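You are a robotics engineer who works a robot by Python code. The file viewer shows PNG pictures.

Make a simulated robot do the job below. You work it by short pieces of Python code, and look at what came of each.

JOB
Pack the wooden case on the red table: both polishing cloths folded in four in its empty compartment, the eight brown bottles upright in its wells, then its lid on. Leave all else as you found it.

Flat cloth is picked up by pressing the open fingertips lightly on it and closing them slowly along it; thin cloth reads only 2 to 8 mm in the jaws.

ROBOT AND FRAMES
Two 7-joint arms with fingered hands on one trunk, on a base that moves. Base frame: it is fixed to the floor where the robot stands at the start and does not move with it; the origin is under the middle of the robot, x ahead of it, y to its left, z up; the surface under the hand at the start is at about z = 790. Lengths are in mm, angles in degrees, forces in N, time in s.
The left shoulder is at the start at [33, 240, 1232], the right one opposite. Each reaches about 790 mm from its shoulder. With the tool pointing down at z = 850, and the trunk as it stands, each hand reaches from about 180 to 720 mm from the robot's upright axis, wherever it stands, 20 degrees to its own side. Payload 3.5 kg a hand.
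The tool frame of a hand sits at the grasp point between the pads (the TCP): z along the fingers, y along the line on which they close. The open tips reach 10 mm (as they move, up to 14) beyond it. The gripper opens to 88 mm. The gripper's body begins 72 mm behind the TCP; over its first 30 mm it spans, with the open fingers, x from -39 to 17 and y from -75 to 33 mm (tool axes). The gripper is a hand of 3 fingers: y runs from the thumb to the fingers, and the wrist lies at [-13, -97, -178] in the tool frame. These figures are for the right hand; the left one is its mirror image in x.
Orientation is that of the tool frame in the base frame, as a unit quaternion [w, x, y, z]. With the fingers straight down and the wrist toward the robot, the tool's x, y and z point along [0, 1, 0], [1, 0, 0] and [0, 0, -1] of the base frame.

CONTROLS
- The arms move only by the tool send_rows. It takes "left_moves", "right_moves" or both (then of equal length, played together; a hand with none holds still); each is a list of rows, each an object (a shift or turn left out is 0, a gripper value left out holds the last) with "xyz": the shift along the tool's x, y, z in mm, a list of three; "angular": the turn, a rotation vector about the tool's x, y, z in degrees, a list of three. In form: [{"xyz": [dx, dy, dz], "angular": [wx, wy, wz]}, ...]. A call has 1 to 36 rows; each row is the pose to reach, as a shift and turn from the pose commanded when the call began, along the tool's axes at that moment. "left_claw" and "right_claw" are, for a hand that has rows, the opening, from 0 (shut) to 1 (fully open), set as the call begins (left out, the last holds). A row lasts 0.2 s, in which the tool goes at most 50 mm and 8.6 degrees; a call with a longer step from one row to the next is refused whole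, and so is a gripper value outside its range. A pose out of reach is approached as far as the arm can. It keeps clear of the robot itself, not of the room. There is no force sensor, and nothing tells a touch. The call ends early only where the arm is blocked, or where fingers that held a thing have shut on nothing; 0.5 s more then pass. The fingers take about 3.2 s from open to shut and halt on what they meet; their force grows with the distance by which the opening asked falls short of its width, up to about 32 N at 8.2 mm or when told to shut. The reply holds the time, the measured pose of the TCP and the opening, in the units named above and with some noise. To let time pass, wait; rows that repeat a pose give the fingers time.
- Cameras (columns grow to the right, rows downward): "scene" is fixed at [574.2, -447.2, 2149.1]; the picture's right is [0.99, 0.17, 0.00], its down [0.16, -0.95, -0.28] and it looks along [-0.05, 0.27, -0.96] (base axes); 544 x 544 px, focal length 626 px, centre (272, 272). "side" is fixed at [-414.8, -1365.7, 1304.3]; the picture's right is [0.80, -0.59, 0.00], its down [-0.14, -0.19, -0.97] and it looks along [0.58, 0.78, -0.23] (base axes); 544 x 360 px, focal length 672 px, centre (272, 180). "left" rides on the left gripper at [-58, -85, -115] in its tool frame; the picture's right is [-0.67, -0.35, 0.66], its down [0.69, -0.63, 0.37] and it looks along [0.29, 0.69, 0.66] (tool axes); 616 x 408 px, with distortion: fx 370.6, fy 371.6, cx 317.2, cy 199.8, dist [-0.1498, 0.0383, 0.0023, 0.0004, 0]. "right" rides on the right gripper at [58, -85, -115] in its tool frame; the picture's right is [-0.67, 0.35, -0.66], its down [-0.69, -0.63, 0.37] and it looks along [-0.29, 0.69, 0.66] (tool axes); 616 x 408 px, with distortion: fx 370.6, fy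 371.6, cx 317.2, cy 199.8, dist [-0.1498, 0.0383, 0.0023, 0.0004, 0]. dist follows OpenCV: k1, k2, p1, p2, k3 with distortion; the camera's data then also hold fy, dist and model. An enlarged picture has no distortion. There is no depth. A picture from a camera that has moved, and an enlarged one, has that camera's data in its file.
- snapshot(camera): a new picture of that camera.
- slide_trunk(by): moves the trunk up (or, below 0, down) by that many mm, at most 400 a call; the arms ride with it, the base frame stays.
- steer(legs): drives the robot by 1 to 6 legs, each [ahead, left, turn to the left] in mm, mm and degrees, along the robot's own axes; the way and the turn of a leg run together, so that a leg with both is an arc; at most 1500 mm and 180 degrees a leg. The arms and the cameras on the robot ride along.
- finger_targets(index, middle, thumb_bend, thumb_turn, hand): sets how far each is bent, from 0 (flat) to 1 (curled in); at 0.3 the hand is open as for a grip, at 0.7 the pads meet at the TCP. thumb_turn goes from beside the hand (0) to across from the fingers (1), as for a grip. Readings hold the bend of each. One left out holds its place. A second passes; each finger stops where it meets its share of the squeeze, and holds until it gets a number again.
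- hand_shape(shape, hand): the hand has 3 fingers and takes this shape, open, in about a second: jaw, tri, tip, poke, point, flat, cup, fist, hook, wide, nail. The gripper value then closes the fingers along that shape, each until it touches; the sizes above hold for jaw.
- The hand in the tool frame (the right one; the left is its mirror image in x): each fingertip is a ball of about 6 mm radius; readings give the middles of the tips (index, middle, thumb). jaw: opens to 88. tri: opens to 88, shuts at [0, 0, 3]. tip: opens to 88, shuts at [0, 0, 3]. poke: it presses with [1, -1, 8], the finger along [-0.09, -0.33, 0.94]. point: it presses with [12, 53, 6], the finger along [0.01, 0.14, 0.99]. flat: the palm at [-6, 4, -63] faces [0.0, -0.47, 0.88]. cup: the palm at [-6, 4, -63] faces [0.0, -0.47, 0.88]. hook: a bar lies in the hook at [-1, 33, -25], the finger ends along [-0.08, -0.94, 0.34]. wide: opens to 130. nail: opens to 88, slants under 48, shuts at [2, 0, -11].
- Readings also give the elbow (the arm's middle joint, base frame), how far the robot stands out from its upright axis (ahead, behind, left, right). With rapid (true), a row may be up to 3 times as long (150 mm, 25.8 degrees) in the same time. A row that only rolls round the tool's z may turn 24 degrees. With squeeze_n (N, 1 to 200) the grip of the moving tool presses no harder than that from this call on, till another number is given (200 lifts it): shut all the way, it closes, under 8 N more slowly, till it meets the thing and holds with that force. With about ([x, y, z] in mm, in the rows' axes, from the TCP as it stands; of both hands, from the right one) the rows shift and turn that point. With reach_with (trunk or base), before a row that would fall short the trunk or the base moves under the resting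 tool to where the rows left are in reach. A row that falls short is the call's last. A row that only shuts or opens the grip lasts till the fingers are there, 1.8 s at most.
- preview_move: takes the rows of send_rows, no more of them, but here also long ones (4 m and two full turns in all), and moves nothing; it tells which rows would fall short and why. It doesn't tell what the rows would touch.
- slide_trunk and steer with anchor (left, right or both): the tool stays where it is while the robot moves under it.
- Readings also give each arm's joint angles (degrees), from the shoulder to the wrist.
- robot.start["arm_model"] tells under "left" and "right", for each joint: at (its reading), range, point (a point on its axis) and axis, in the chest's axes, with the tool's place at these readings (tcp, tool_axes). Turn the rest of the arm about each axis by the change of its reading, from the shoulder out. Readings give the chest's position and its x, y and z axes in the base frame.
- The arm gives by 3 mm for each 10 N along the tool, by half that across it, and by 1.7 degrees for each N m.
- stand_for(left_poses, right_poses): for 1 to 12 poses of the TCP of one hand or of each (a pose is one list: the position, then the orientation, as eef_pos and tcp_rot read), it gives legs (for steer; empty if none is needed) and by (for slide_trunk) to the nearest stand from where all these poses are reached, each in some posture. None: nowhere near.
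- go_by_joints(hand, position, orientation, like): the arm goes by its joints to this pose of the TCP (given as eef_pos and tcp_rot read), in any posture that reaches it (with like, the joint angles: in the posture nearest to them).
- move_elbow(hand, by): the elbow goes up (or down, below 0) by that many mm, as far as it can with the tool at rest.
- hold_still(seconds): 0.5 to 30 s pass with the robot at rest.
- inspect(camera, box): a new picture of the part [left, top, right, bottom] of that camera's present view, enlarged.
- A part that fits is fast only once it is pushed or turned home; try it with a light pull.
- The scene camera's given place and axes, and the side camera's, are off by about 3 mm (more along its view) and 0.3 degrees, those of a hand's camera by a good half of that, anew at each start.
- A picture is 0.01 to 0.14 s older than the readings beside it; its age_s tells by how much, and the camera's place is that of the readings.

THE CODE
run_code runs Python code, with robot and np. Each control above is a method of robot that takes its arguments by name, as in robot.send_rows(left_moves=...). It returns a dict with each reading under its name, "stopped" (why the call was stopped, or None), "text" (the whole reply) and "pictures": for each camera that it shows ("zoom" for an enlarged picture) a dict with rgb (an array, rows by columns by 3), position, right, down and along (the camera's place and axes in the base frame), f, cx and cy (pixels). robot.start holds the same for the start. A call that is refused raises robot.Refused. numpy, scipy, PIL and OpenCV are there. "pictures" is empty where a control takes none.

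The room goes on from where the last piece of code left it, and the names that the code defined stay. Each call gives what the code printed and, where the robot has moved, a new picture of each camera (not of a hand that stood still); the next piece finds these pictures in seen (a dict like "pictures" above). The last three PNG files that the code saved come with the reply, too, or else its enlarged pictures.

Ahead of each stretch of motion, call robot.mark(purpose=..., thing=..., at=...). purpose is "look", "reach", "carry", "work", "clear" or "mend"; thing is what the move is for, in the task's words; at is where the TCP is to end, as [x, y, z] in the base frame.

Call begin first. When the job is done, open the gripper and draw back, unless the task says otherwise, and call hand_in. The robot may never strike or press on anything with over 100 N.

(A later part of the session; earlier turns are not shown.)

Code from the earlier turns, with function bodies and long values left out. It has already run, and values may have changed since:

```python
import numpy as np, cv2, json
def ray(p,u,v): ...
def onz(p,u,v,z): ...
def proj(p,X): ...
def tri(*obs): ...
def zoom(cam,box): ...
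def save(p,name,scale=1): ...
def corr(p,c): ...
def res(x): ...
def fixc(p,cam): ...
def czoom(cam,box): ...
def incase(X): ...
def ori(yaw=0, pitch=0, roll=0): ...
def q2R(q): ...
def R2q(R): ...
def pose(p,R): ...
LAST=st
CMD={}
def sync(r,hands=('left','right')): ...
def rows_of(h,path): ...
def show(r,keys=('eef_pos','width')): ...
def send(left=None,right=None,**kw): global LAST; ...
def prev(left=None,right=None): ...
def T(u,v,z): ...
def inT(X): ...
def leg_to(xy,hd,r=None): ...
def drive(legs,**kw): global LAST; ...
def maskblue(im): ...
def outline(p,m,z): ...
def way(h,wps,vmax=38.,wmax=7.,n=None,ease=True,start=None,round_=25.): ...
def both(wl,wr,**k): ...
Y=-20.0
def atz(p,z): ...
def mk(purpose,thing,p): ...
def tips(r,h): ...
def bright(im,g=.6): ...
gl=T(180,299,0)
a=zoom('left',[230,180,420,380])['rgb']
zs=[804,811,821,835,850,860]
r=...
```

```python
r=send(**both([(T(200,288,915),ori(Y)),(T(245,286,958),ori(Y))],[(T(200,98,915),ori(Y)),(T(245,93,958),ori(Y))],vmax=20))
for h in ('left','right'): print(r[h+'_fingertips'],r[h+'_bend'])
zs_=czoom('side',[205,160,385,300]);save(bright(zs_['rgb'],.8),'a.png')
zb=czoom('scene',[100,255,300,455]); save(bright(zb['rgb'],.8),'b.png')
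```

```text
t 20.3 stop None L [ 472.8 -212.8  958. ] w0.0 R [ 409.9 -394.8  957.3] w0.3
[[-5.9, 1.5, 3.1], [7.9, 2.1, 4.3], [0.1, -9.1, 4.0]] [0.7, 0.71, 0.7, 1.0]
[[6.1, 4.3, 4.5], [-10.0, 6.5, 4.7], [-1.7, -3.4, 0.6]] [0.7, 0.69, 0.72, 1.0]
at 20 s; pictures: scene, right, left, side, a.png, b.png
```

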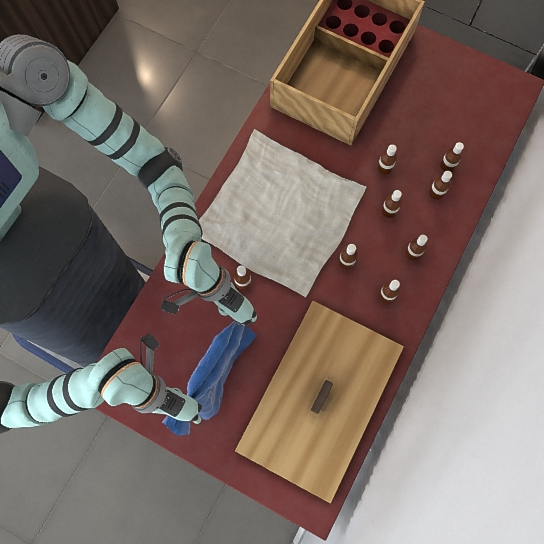

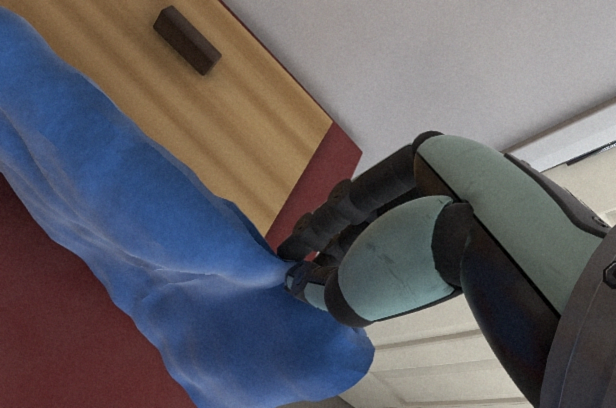

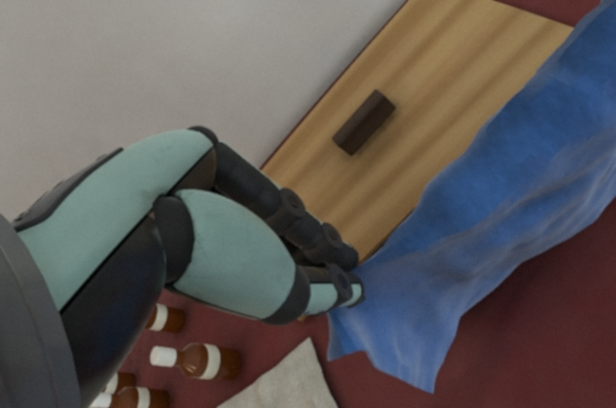

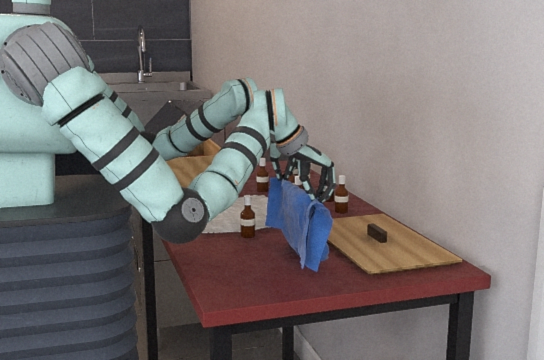

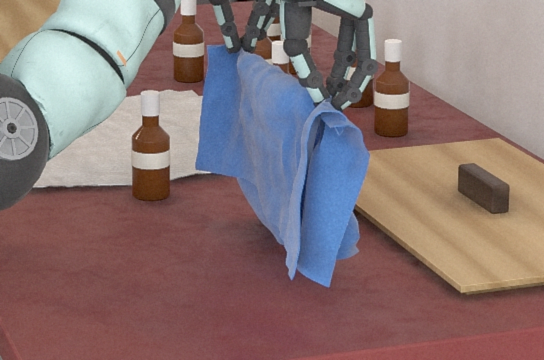

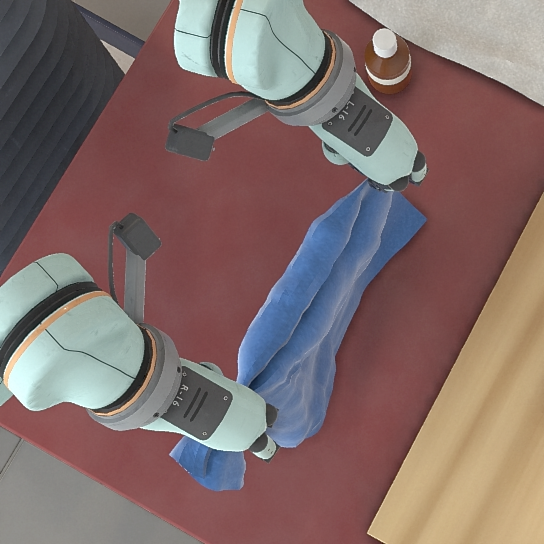

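```python
mk('work','blue polishing cloth: lay it down folded in two',T(80,286,815))
prof=[(235,935,0),(195,912,5),(150,882,10),(110,848,16),(78,816,20)]
pp=both([(T(u,286,z),ori(Y,p)) for u,z,p in prof],[(T(u,92,z),ori(Y,p)) for u,z,p in prof],vmax=18)
print(len(pp['left']),prev(**pp).split('\n')[0])
r=send(**pp)
zs_=czoom('side',[175,190,355,320]);save(bright(zs_['rgb'],.8),'a.png')
zb=czoom('scene',[90,255,290,455]); save(bright(zb['rgb'],.8),'b.png')
```

```text
14 every row is in reach
t 24.3 stop None L [ 314.4 -157.9  815.7] w0.0 R [ 251.6 -341.3  815.5] w0.3
at 24 s; pictures: scene, right, left, side, a.png, b.png
```

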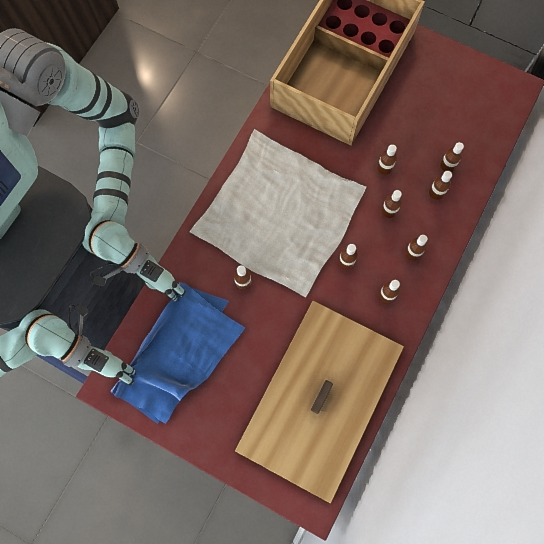

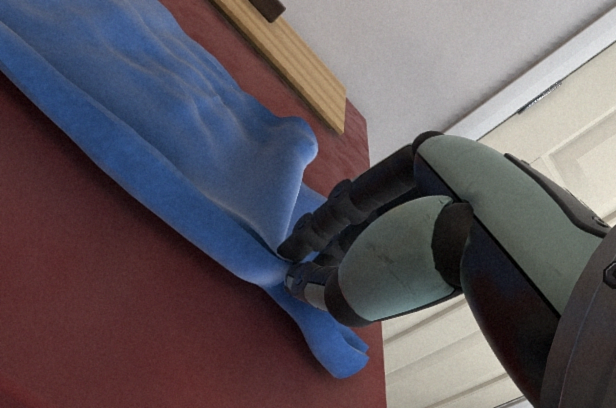

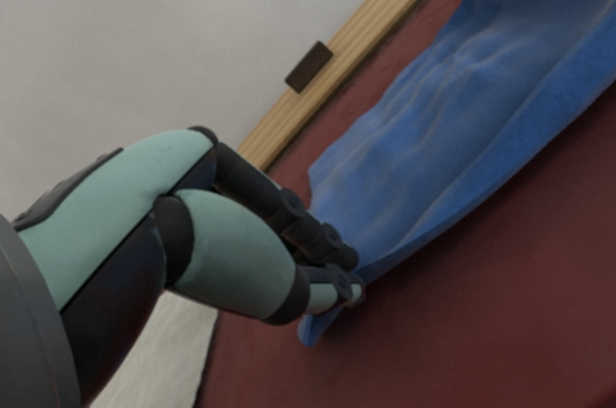

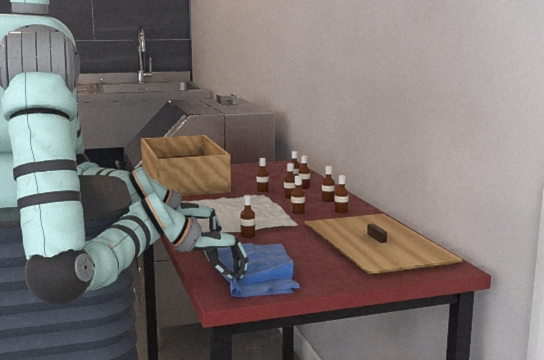

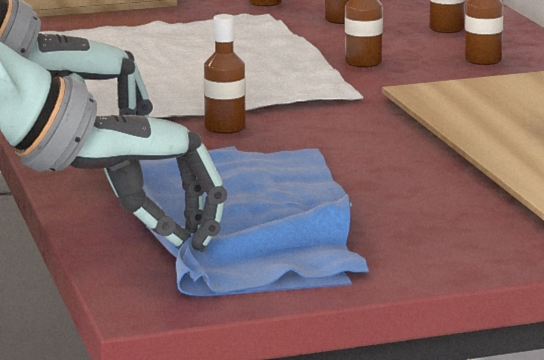

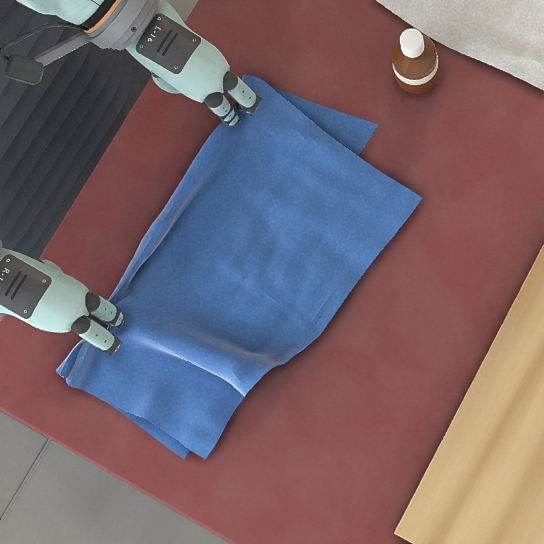

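```python
for n,(u,v,z) in dict(topL=(422,199,796),botL=(378,124,792),topR=(206,458,803),botR=(186,459,792),foldL=(247,76,812),foldR=(57,373,805),pleat=(245,395,805),mid=(320,335,796),foldmid=(180,185,805)).items(): print(n,inT(onz(zb,u,v,z)))
print([inT(x) for x in tips(LAST,'left')],[inT(x) for x in tips(LAST,'right')])
save(bright(zoom('side',[215,230,315,300])['rgb'],.8),'a.png')
save(bright(zoom('scene',[105,320,215,430])['rgb'],.8),'b.png')
save(bright(zoom('scene',[150,270,260,380])['rgb'],.8),'c.png')
```

```text
topL [245.1 297.9 796. ]
botL [182.8 335.7 792. ]
topR [198.2  41.9 803. ]
botR [183.2  33.4 792. ]
foldL [ 73.2 316.4 812. ]
foldR [ 63.6  42.  805. ]
pleat [200.6  97.  805. ]
mid [227.3 164.9 796. ]
foldmid [ 70.4 214.3 805. ]
[array([ 79.9, 280. , 813.3]), array([ 80. , 293.5, 812.8]), array([ 70.3, 286.1, 808.8])] [array([ 83.5,  98.1, 812.7]), array([ 85.4,  81.9, 813.3]), array([ 74.8,  90.4, 813.8])]
at 24 s; pictures: a.png, b.png, c.png
```

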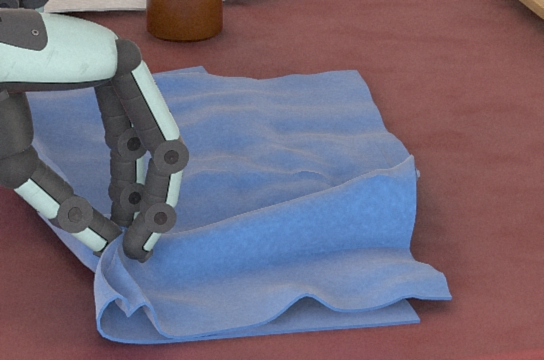

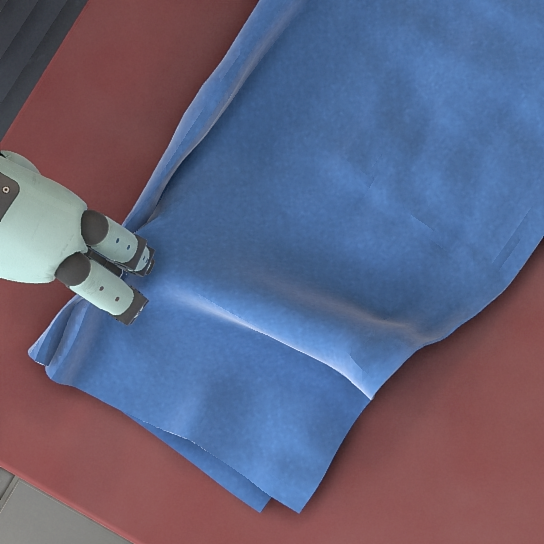

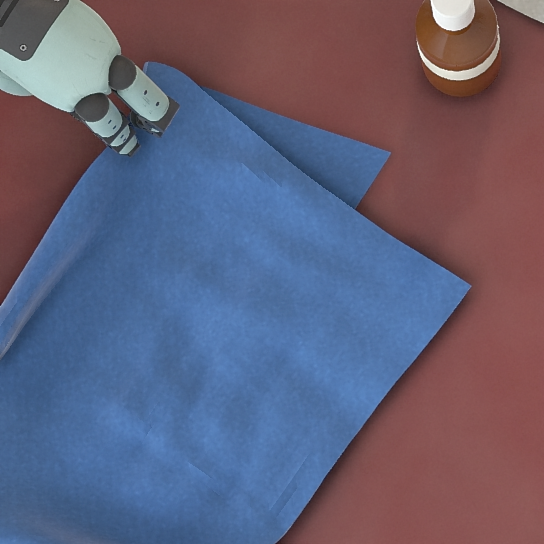

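```python
mk('clear','blue polishing cloth',T(120,290,870))
prof=[(78,817,20),(77,819,20),(76,822,20),(76,828,19),(78,840,16),(86,856,11),(100,870,6),(110,876,2),(113,878,0)]
r=send(left=[(T(u,288,z),ori(Y,p)) for u,z,p in prof],right=[(T(u,92-(z-817)*.5,z),ori(Y,p)) for u,z,p in prof],left_claw=.42,right_claw=.42)
zs_=czoom('side',[195,215,335,310]);save(bright(zs_['rgb'],.8),'a.png')
zb=czoom('scene',[90,255,290,455]); save(bright(zb['rgb'],.8),'b.png')
```

```text
t 27.1 stop None L [ 348.9 -167.1  877.7] w35.6 R [ 275.3 -382.2  877.7] w36.3
at 27 s; pictures: scene, right, left, side, a.png, b.png
```

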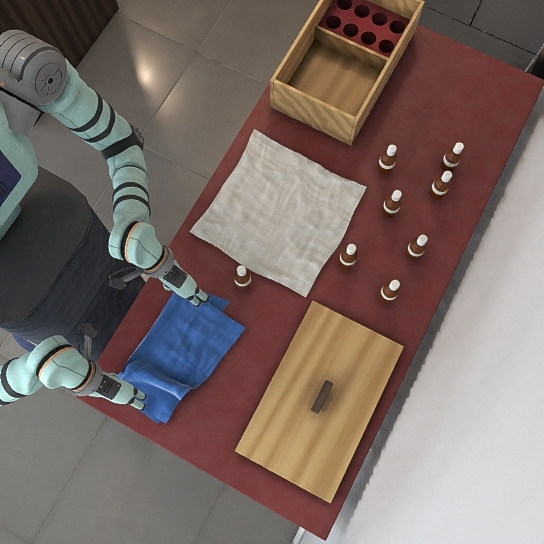

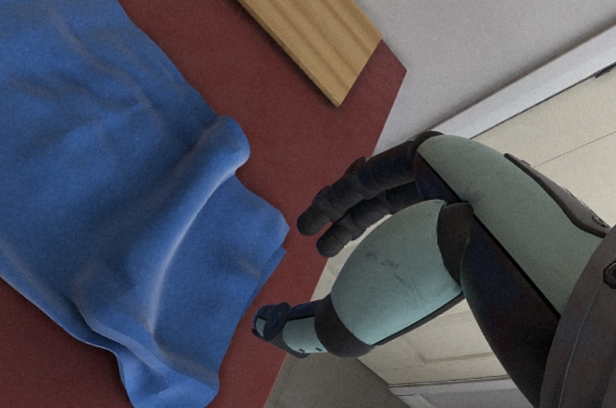

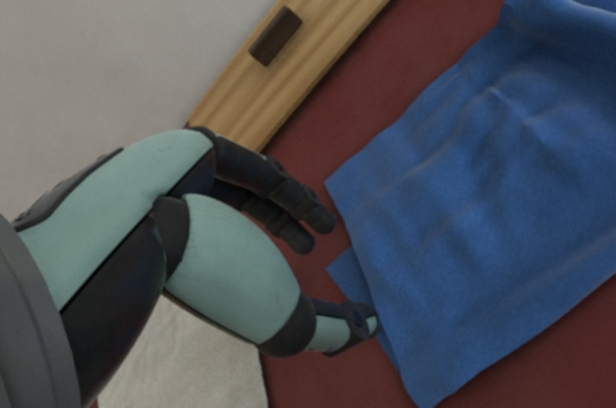

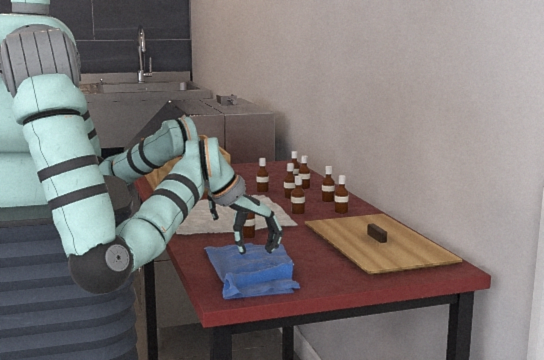

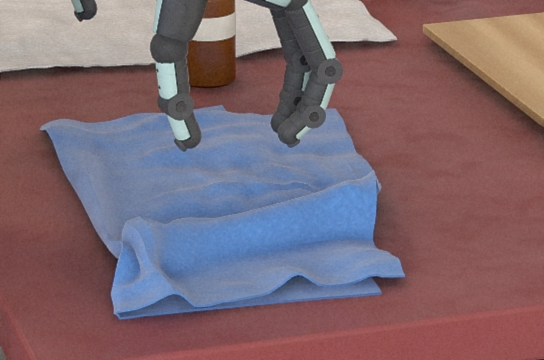

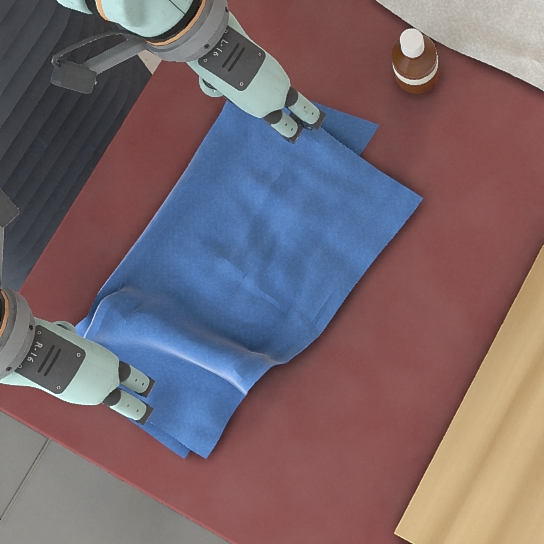

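```python
g=T(215,282,0)
mk('mend','blue polishing cloth: even the top layer',atz(g,800))
pth=way('left',[(atz(g,840),ori(Y)),(atz(g,806),ori(Y))])+[(atz(g,802),ori(Y)),(atz(g,800),ori(Y))]
r=send(left=pth,left_claw=.36)
print(r['left_fingertips'],tips(r,'left')[:,2],CMD['left'][0])
save(bright(zoom('left',[230,150,450,380])['rgb']),'a.png')
r=send(left=[(atz(g,800),ori(Y))]*2,left_claw=0,squeeze_n=7)
print(r['left_fingertips'],tips(r,'left')[:,2])
save(bright(zoom('left',[230,150,450,380])['rgb']),'b.png')
```

```text
t 28.9 stop None L [ 443.3 -206.5  800.4] w32.7 R [ 275.2 -382.2  877.7] w36.3
[[-5.2, 21.9, 2.5], [9.7, 22.6, 2.0], [0.1, -23.1, 2.0]] [798.  798.5 798.3] [ 443.1 -206.4  800. ]
t 31.1 stop None L [ 443.4 -206.6  801.1] w0.0 R [ 275.  -382.1  877.8] w36.3
[[-7.1, 2.8, 3.5], [9.1, 1.6, 4.9], [-1.0, -8.5, 2.9]] [797.6 796.2 798.2]
at 31 s; pictures: scene, left, side, a.png, b.png
```

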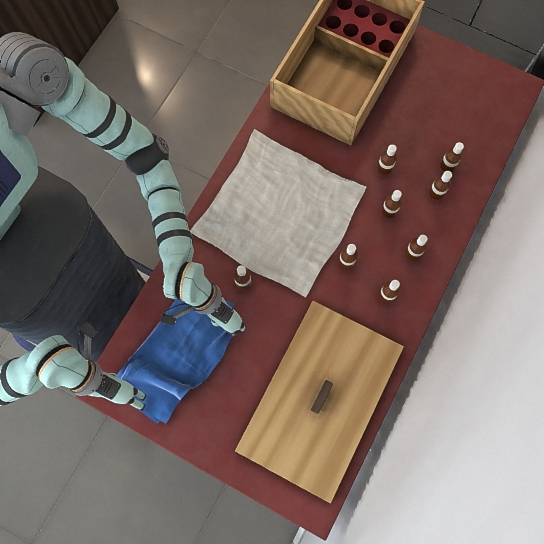

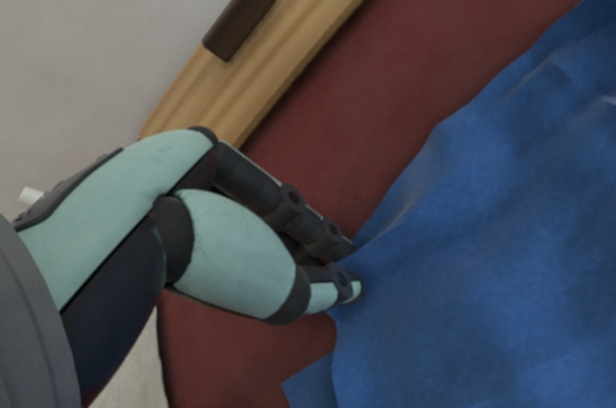

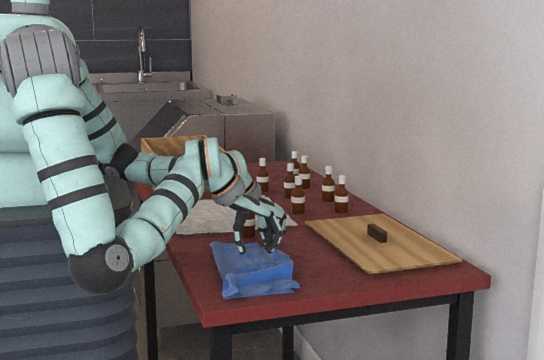

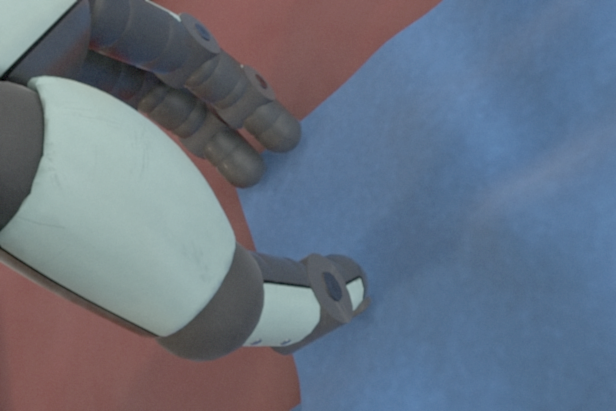

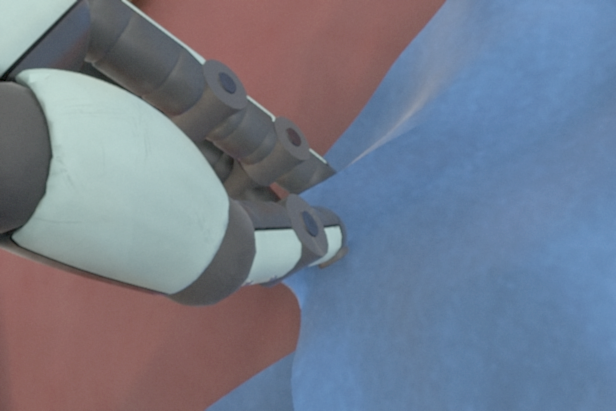

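```python
mk('mend','blue polishing cloth: even the top layer',T(158,320,806))
r=send(left=way('left',[(T(205,287,825),ori(Y)),(T(165,305,860),ori(Y)),(T(122,318,868),ori(Y))],vmax=18))
zs_=czoom('side',[185,205,335,310]);save(bright(zs_['rgb'],.8),'a.png')
zb=czoom('scene',[90,255,290,455]); save(bright(zb['rgb'],.8),'b.png')
```

```text
t 33.2 stop None L [ 367.2 -141.2  866.9] w0.0 R [ 275.3 -382.   877.7] w36.3
at 33 s; pictures: scene, left, side, a.png, b.png
```

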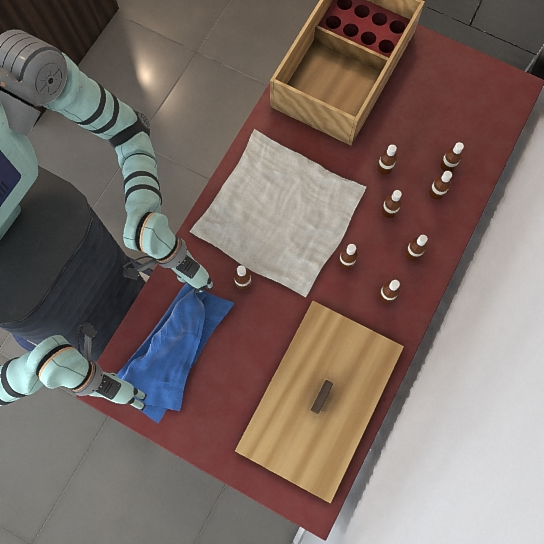

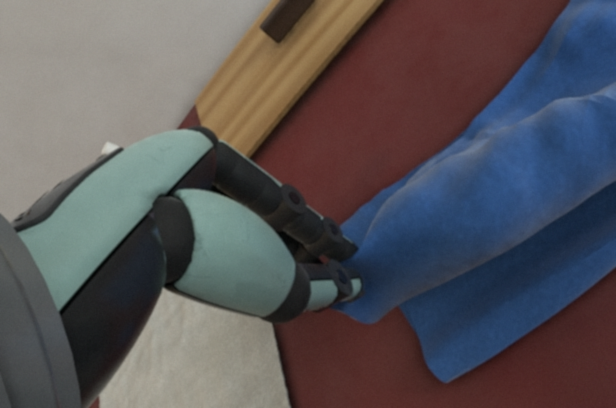

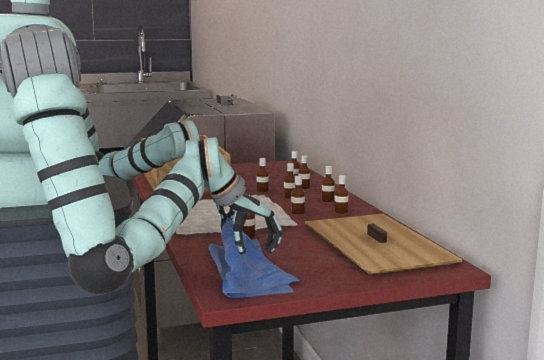

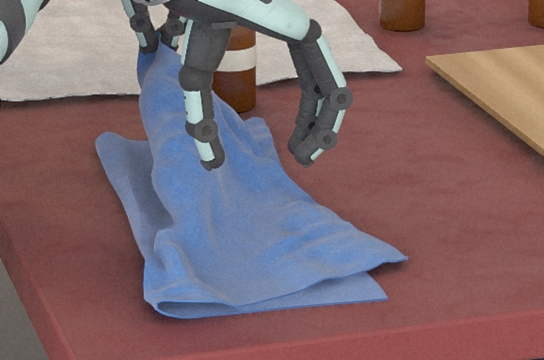

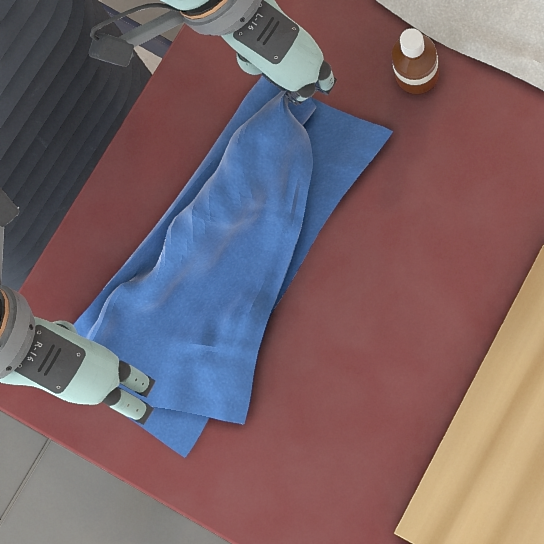

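```python
print('topR',tri((zb,245,424),(zs_,408,258)),'botR',tri((zb,185,457),(zs_,387,298)))
print('topR',inT(tri((zb,245,424),(zs_,408,258))[0]),'botR',inT(tri((zb,185,457),(zs_,387,298))[0]))
for n,(u,v,z) in dict(botL=(392,130,792),botmid=(318,228,792),botmid2=(280,303,792),botRm=(208,417,792),topedge=(158,409,797),topfar=(262,345,797),foldL=(263,76,795),foldmid=(170,205,795)).items(): print(n,inT(onz(zb,u,v,z)))
pr=fixc(robot.snapshot(camera='right')['pictures']['right'],'right'); save(bright(pr['rgb'],.7),'a.png')
```

```text
topR (array([ 371.9, -397.5,  794.5]), [0.3, 0.3]) botR (array([ 330.8, -429.6,  791.1]), [0.1, 0.1])
topR [209.8  78.1 794.5] botR [181.5  34.3 791.1]
botL [195.3 336.8 792. ]
botmid [182.6 238.2 792. ]
botmid2 [186.2 171.8 792. ]
botRm [181.7  68.8 792. ]
topedge [145.3  55.6 797. ]
topfar [191.3 136.5 797. ]
foldL [ 80.3 325.5 795. ]
foldmid [ 69.2 197.4 795. ]
at 33 s; pictures: a.png
```

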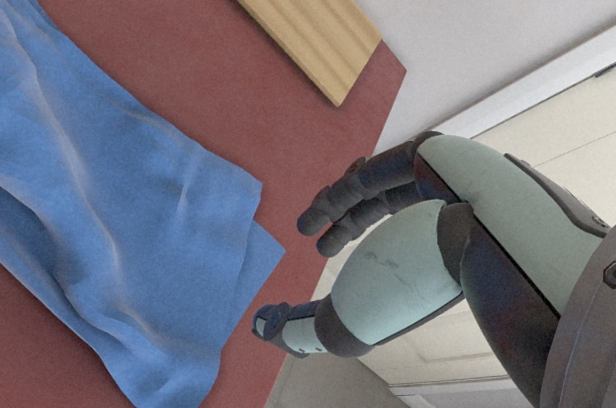

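```python
g=T(179.5,82.5,0); yr=-1.
mk('mend','blue polishing cloth: right corner of the top layer',atz(g,800))
pth=way('right',[(atz(g,835),ori(yr)),(atz(g,806),ori(yr))])+[(atz(g,802),ori(yr)),(atz(g,800.3),ori(yr))]
r=send(right=pth,right_claw=.34)
print(r['right_fingertips'],tips(r,'right')[:,2],CMD['right'][0])
save(bright(zoom('right',[170,150,390,380])['rgb']),'a.png')
d=ori(yr).apply([0,1,0])
r=send(right=[(atz(g,800.5)-d*s,ori(yr)) for s in [2.6,5.2,7.8,10.4,12.5,13,13]],right_claw=0,squeeze_n=8)
print(r['right_fingertips'],tips(r,'right')[:,2])
save(bright(zoom('right',[170,150,390,380])['rgb']),'b.png')
zs_=czoom('side',[215,230,315,300]);save(bright(zs_['rgb'],.8),'c.png')
```

```text
t 35.1 stop None L [ 367.2 -141.5  867.6] w0.0 R [ 344.8 -384.1  801. ] w31.0
[[5.0, 21.5, 2.9], [-8.5, 20.8, 2.6], [0.4, -21.0, 1.9]] [798.  798.3 799.2] [ 344.6 -383.4  800.3]
t 36.9 stop None L [ 367.1 -141.3  867.5] w0.0 R [ 331.7 -383.4  802.2] w0.0
[[5.0, 2.3, 4.5], [-9.9, 3.3, 3.5], [0.1, -9.8, 3.3]] [797.7 798.7 798.9]
at 37 s; pictures: scene, right, side, a.png, b.png, c.png
```

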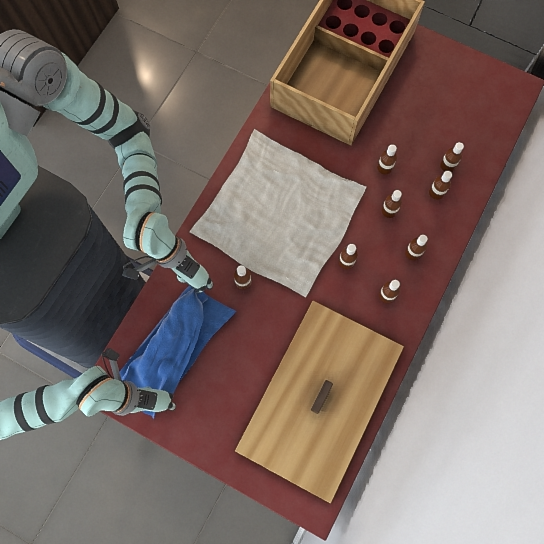

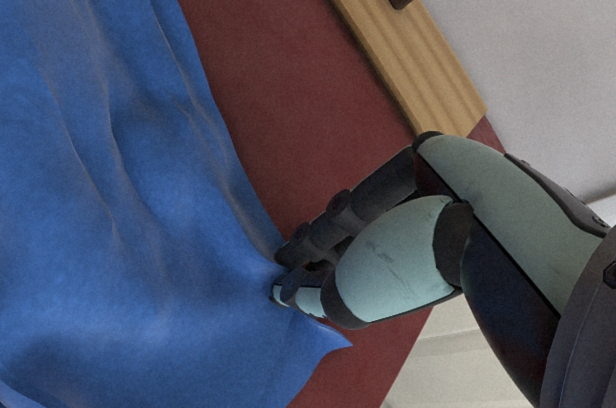

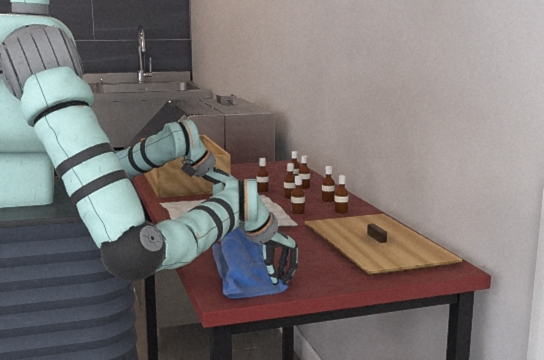

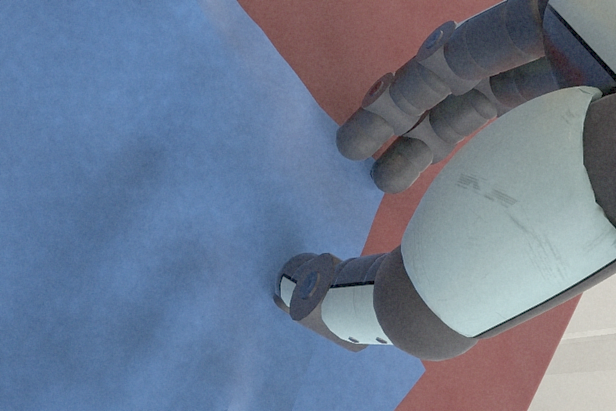

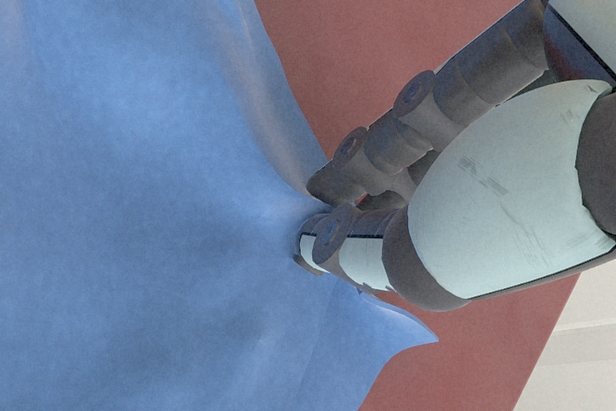

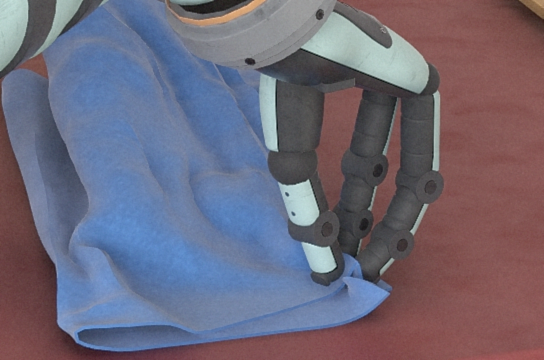

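```python
r=send(right=way('right',[(T(160,72,815),ori(yr-2)),(T(145,62,845),ori(yr-8))],vmax=15))
print(r['right_fingertips'])
save(bright(zoom('right',[150,150,390,408])['rgb']),'b.png')
zs_=czoom('side',[205,220,315,300]);save(bright(zs_['rgb'],.8),'c.png')
```

```text
t 38.6 stop None L [ 367.3 -141.7  867.5] w0.0 R [ 305.5 -392.1  844.6] w0.0
[[5.7, 2.5, 1.8], [-8.1, 1.9, 3.8], [0.8, -8.5, 2.3]]
at 39 s; pictures: scene, right, side, b.png, c.png
```

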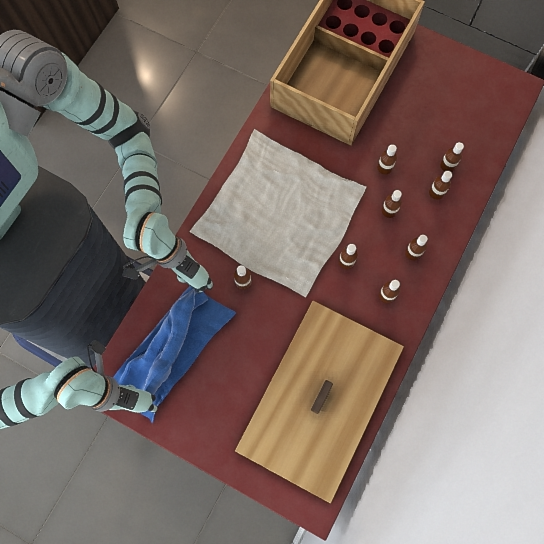

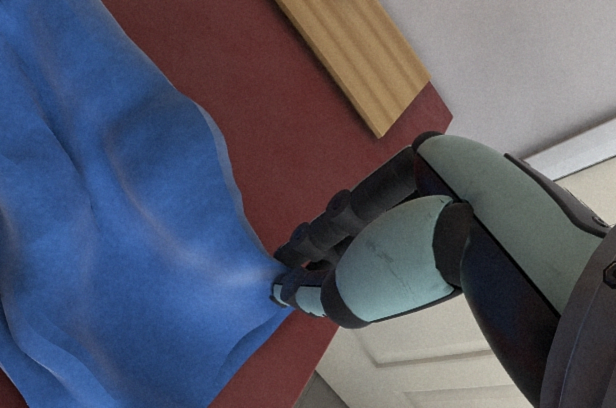

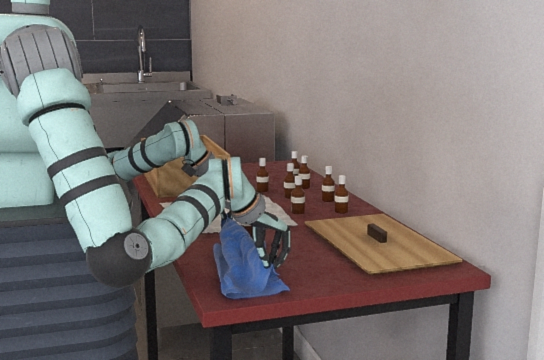

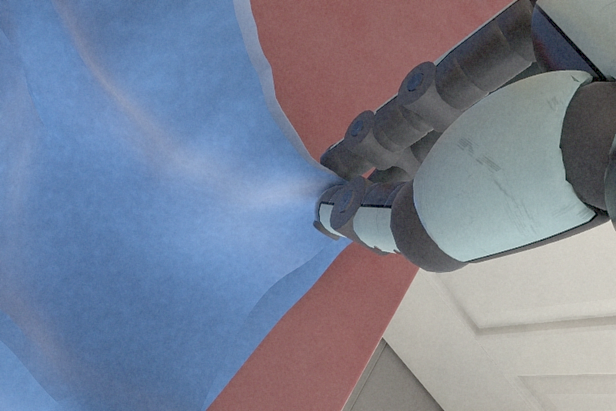

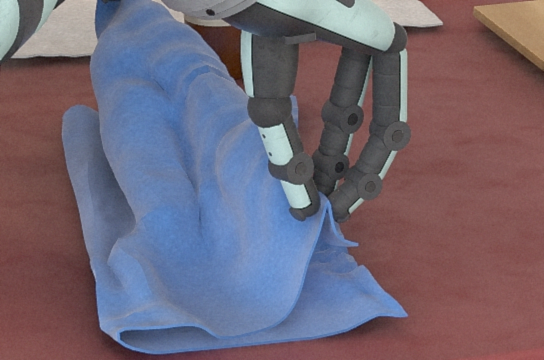

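```python
zb=czoom('scene',[90,255,290,455]); save(bright(zb['rgb'],.8),'b.png')
print('botR',inT(onz(zs_,408,317,791)))
O=outline(zb,maskblue(zb['rgb']),792)
for v in [35,40,50,65,80,115,160,180,207,230,250,270,299,320,330]:
    s=O[np.abs(O[:,1]-v)<2]
    if len(s): print(v,s[:,0].min().round(1),s[:,0].max().round(1))
print(O[np.argmax(O[:,0]+O[:,1])],O[np.argmax(O[:,0]-O[:,1])])
print(inT(CMD['left'][0]),inT(CMD['right'][0]))
```

```text
botR [177.7  43.2 791. ]
65 57.5 164.3
80 48.1 166.7
115 53.1 170.7
160 62.4 180.3
180 65.8 182.9
207 70.5 185.4
230 73.9 188.4
250 77.5 192.0
270 79.7 198.0
299 84.6 206.0
320 89.2 209.8
[208.9 320.  792. ] [163.7  64.7 792. ]
[122. 318. 868.] [145.  62. 845.]
at 39 s; pictures: b.png
```

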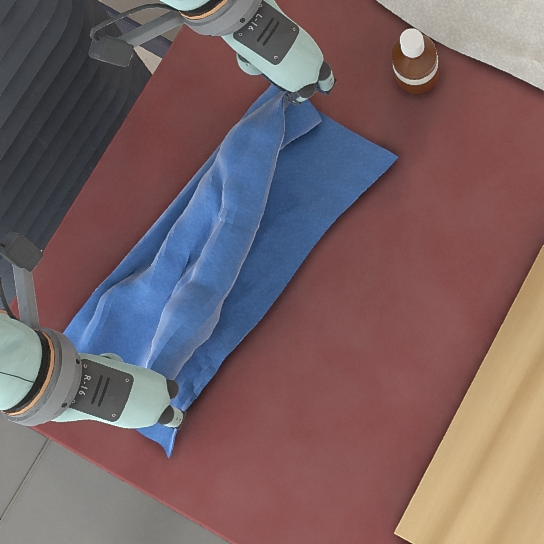

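```python
BL=np.array([210,322.]);ev=np.array([.165,.986]);eu=np.array([.986,-.165])
def cl(s,t,z): q=BL-s*eu-t*ev; return T(q[0],q[1],z)
mk('mend','blue polishing cloth: lay the top layer evenly',cl(45,17,808))
pp=both([(cl(115,17,897),ori(-22)),(cl(152,17,902),ori(-23))],[(cl(105,286,893),ori(-22)),(cl(150,288,900),ori(-27))],vmax=20)
print(prev(**pp).split('\n')[:2])
r=send(**pp)
zs_=czoom('side',[175,195,325,310]);save(bright(zs_['rgb'],.8),'a.png')
zb=czoom('scene',[70,255,270,455]); save(bright(zb['rgb'],.8),'b.png')
```

```text
['every row is in reach', 'left fingertips at the last pose, as now bent (base frame): [[310.0, -117.0, 898.0], [313.0, -101.0, 899.0], [301.0, -106.0, 899.0]]']
t 40.9 stop None L [ 309.7 -108.5  901.7] w0.0 R [ 181.8 -348.1  899.9] w0.0
at 41 s; pictures: scene, right, left, side, a.png, b.png
```

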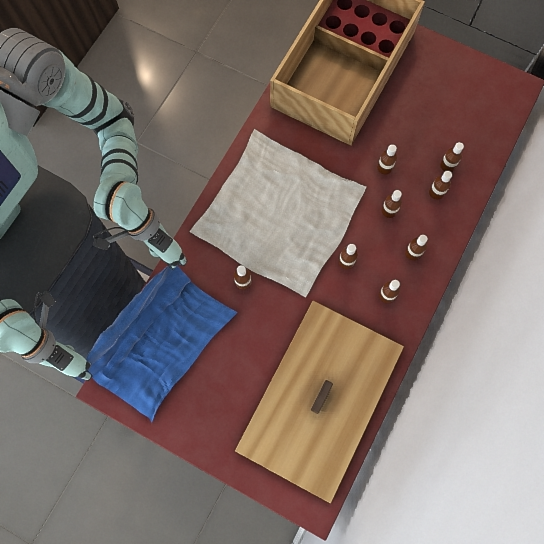

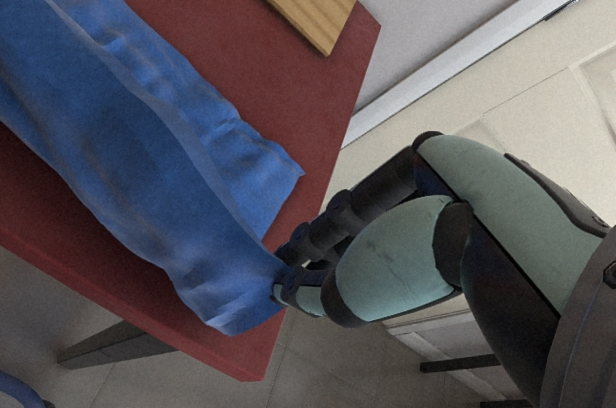

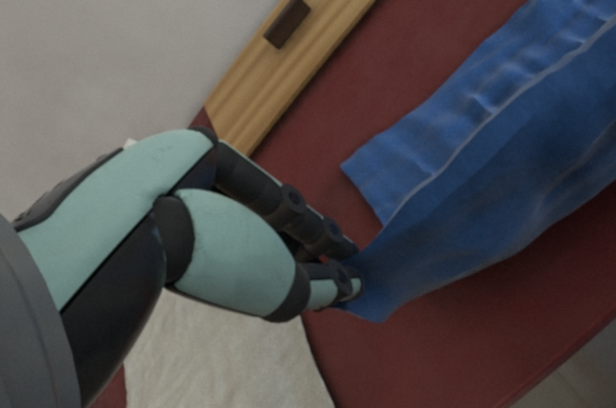

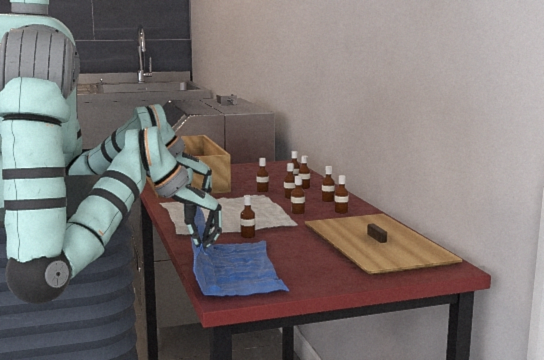

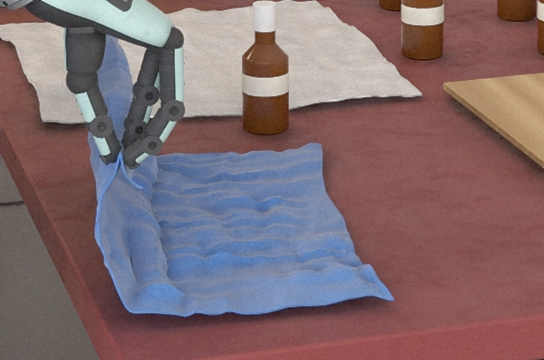

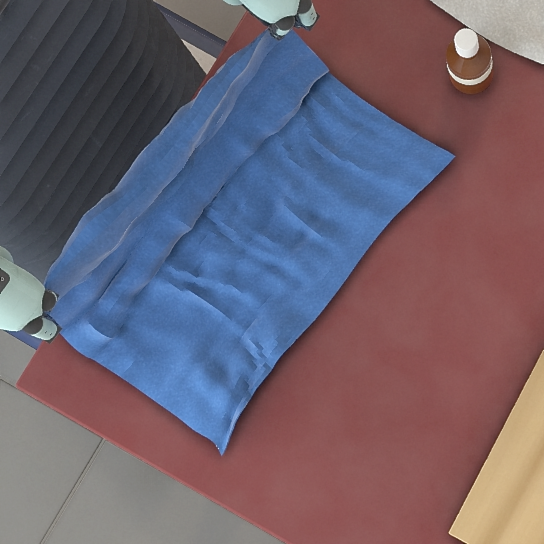

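```python
BL=inT(onz(zb,456,157,792))[:2];BR=inT(onz(zb,222,456,794))[:2];print(BL,BR,np.linalg.norm(BL-BR))
ev=(BL-BR)/np.linalg.norm(BL-BR);eu=np.array([ev[1],-ev[0]]);Wd=np.linalg.norm(BL-BR)
pp=both([(cl(110,16,888),ori(-23)),(cl(68,15,853),ori(-23)),(cl(40,15,813),ori(-23))],[(cl(108,288,886),ori(-27)),(cl(66,288,851),ori(-27)),(cl(38,288,813),ori(-27))],vmax=16)
r=send(**pp)
zs_=czoom('side',[185,205,325,310]);save(bright(zs_['rgb'],.8),'a.png')
zb=czoom('scene',[70,255,270,455]); save(bright(zb['rgb'],.8),'b.png')
```

```text
[213.2 320.9] [169.8  28.7] 295.37256155620344
t 43.8 stop None L [ 410.7 -163.7  813.9] w0.0 R [ 287.2 -406.5  814.1] w0.0
at 44 s; pictures: scene, right, left, side, a.png, b.png
```

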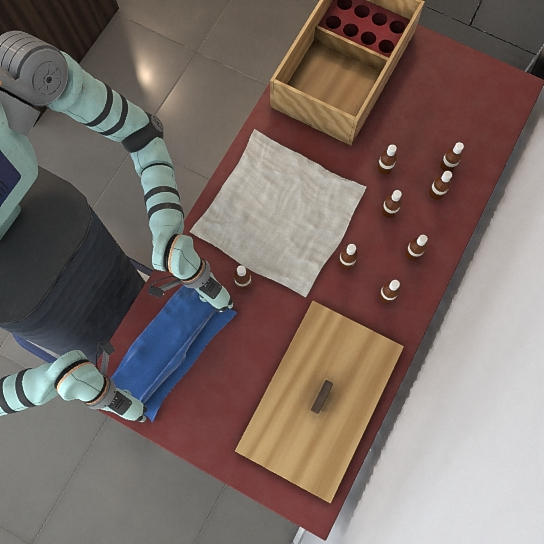

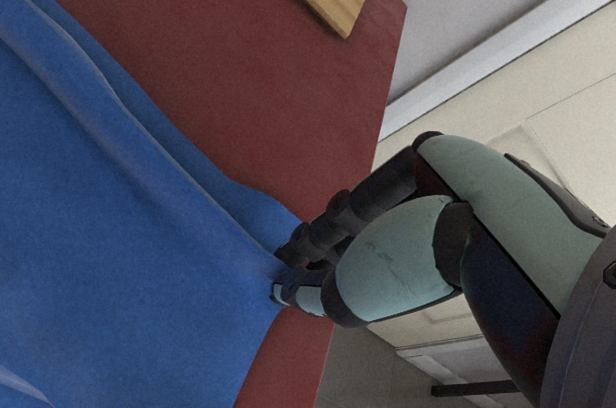

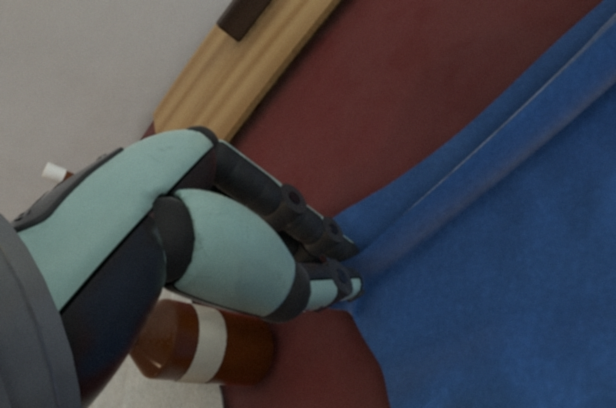

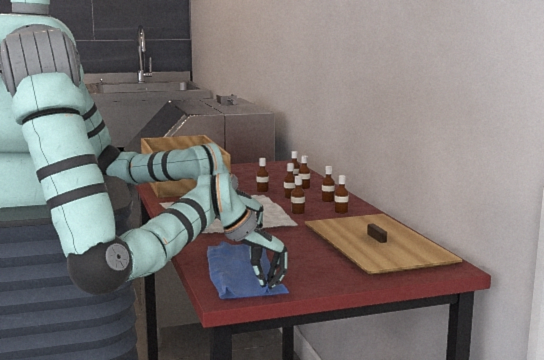

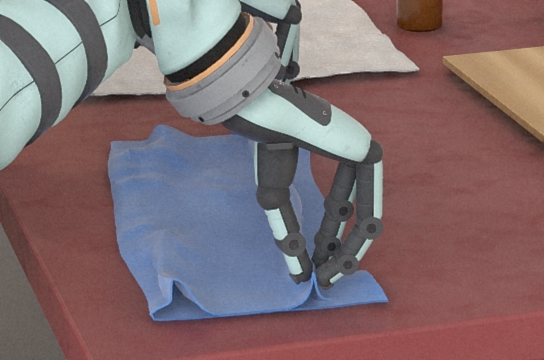

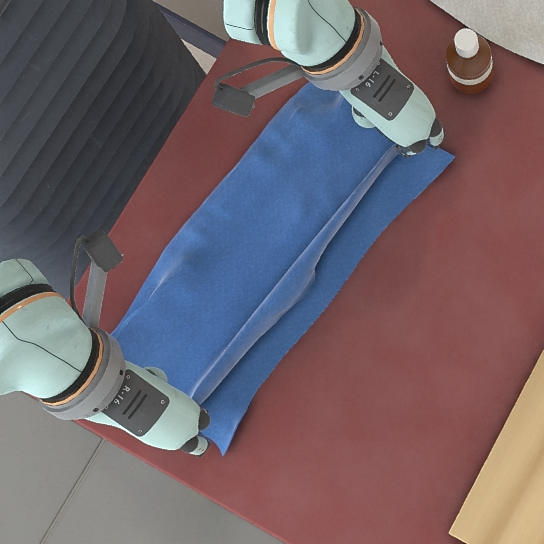

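```python
def incl(X): q=BL-inT(X)[:2]; return np.array([q@eu,q@ev])
for n,(u,v,z) in dict(foldL=(310,85,797),f2=(245,152,797),f3=(168,248,797),f4=(118,332,797),topedge=(316,275,800),botedge=(330,305,792)).items(): print(n,incl(onz(zb,u,v,z)))
print('fold R',incl(onz(zs_,152,319,791)),'wave',incl(onz(zs_,174,282,812)))
save(bright(zoom('side',[205,262,295,307])['rgb'],.8),'a.png')
```

```text
foldL [131.6  24.8]
f2 [138.4  99.9]
f3 [137.5 197. ]
f4 [125.8 271.2]
topedge [ 28.9 143.1]
botedge [  6.6 154.7]
fold R [130.8 295.4] wave [118.5 295.8]
at 44 s; pictures: a.png
```

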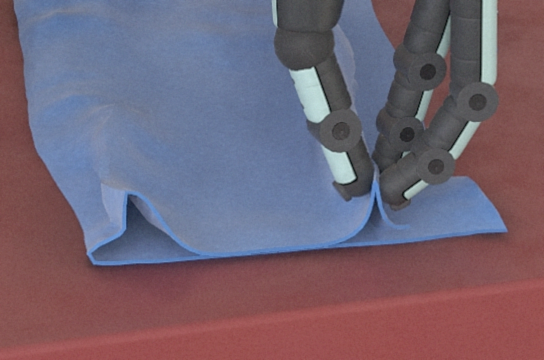

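```python
mk('clear','blue polishing cloth',cl(30,15,850))
prof=[(34,807),(30,804.5),(27,804),(24,804),(21,804),(19,804.5),(18,808),(18,820),(22,838),(26,850)]
r=send(left=[(cl(s+2,15,z),ori(-23)) for s,z in prof[:1]],right=[(cl(s-2,288,z),ori(-27)) for s,z in prof[:1]])
r=send(left=[(cl(s+2,15,z),ori(-23)) for s,z in prof[1:]],right=[(cl(s-2,288,z),ori(-27)) for s,z in prof[1:]],left_claw=.34,right_claw=.34)
zs_=czoom('side',[185,215,325,310]);save(bright(zs_['rgb'],.8),'a.png')
zb=czoom('scene',[70,255,270,455]); save(bright(zb['rgb'],.8),'b.png')
```

```text
t 44.4 stop None L [ 415.4 -165.9  806.6] w0.0 R [ 293.  -409.3  806.6] w0.0
t 46.6 stop None L [ 422.3 -168.5  849.3] w30.0 R [ 300.5 -414.1  849.5] w29.4
at 47 s; pictures: scene, right, left, side, a.png, b.png
```

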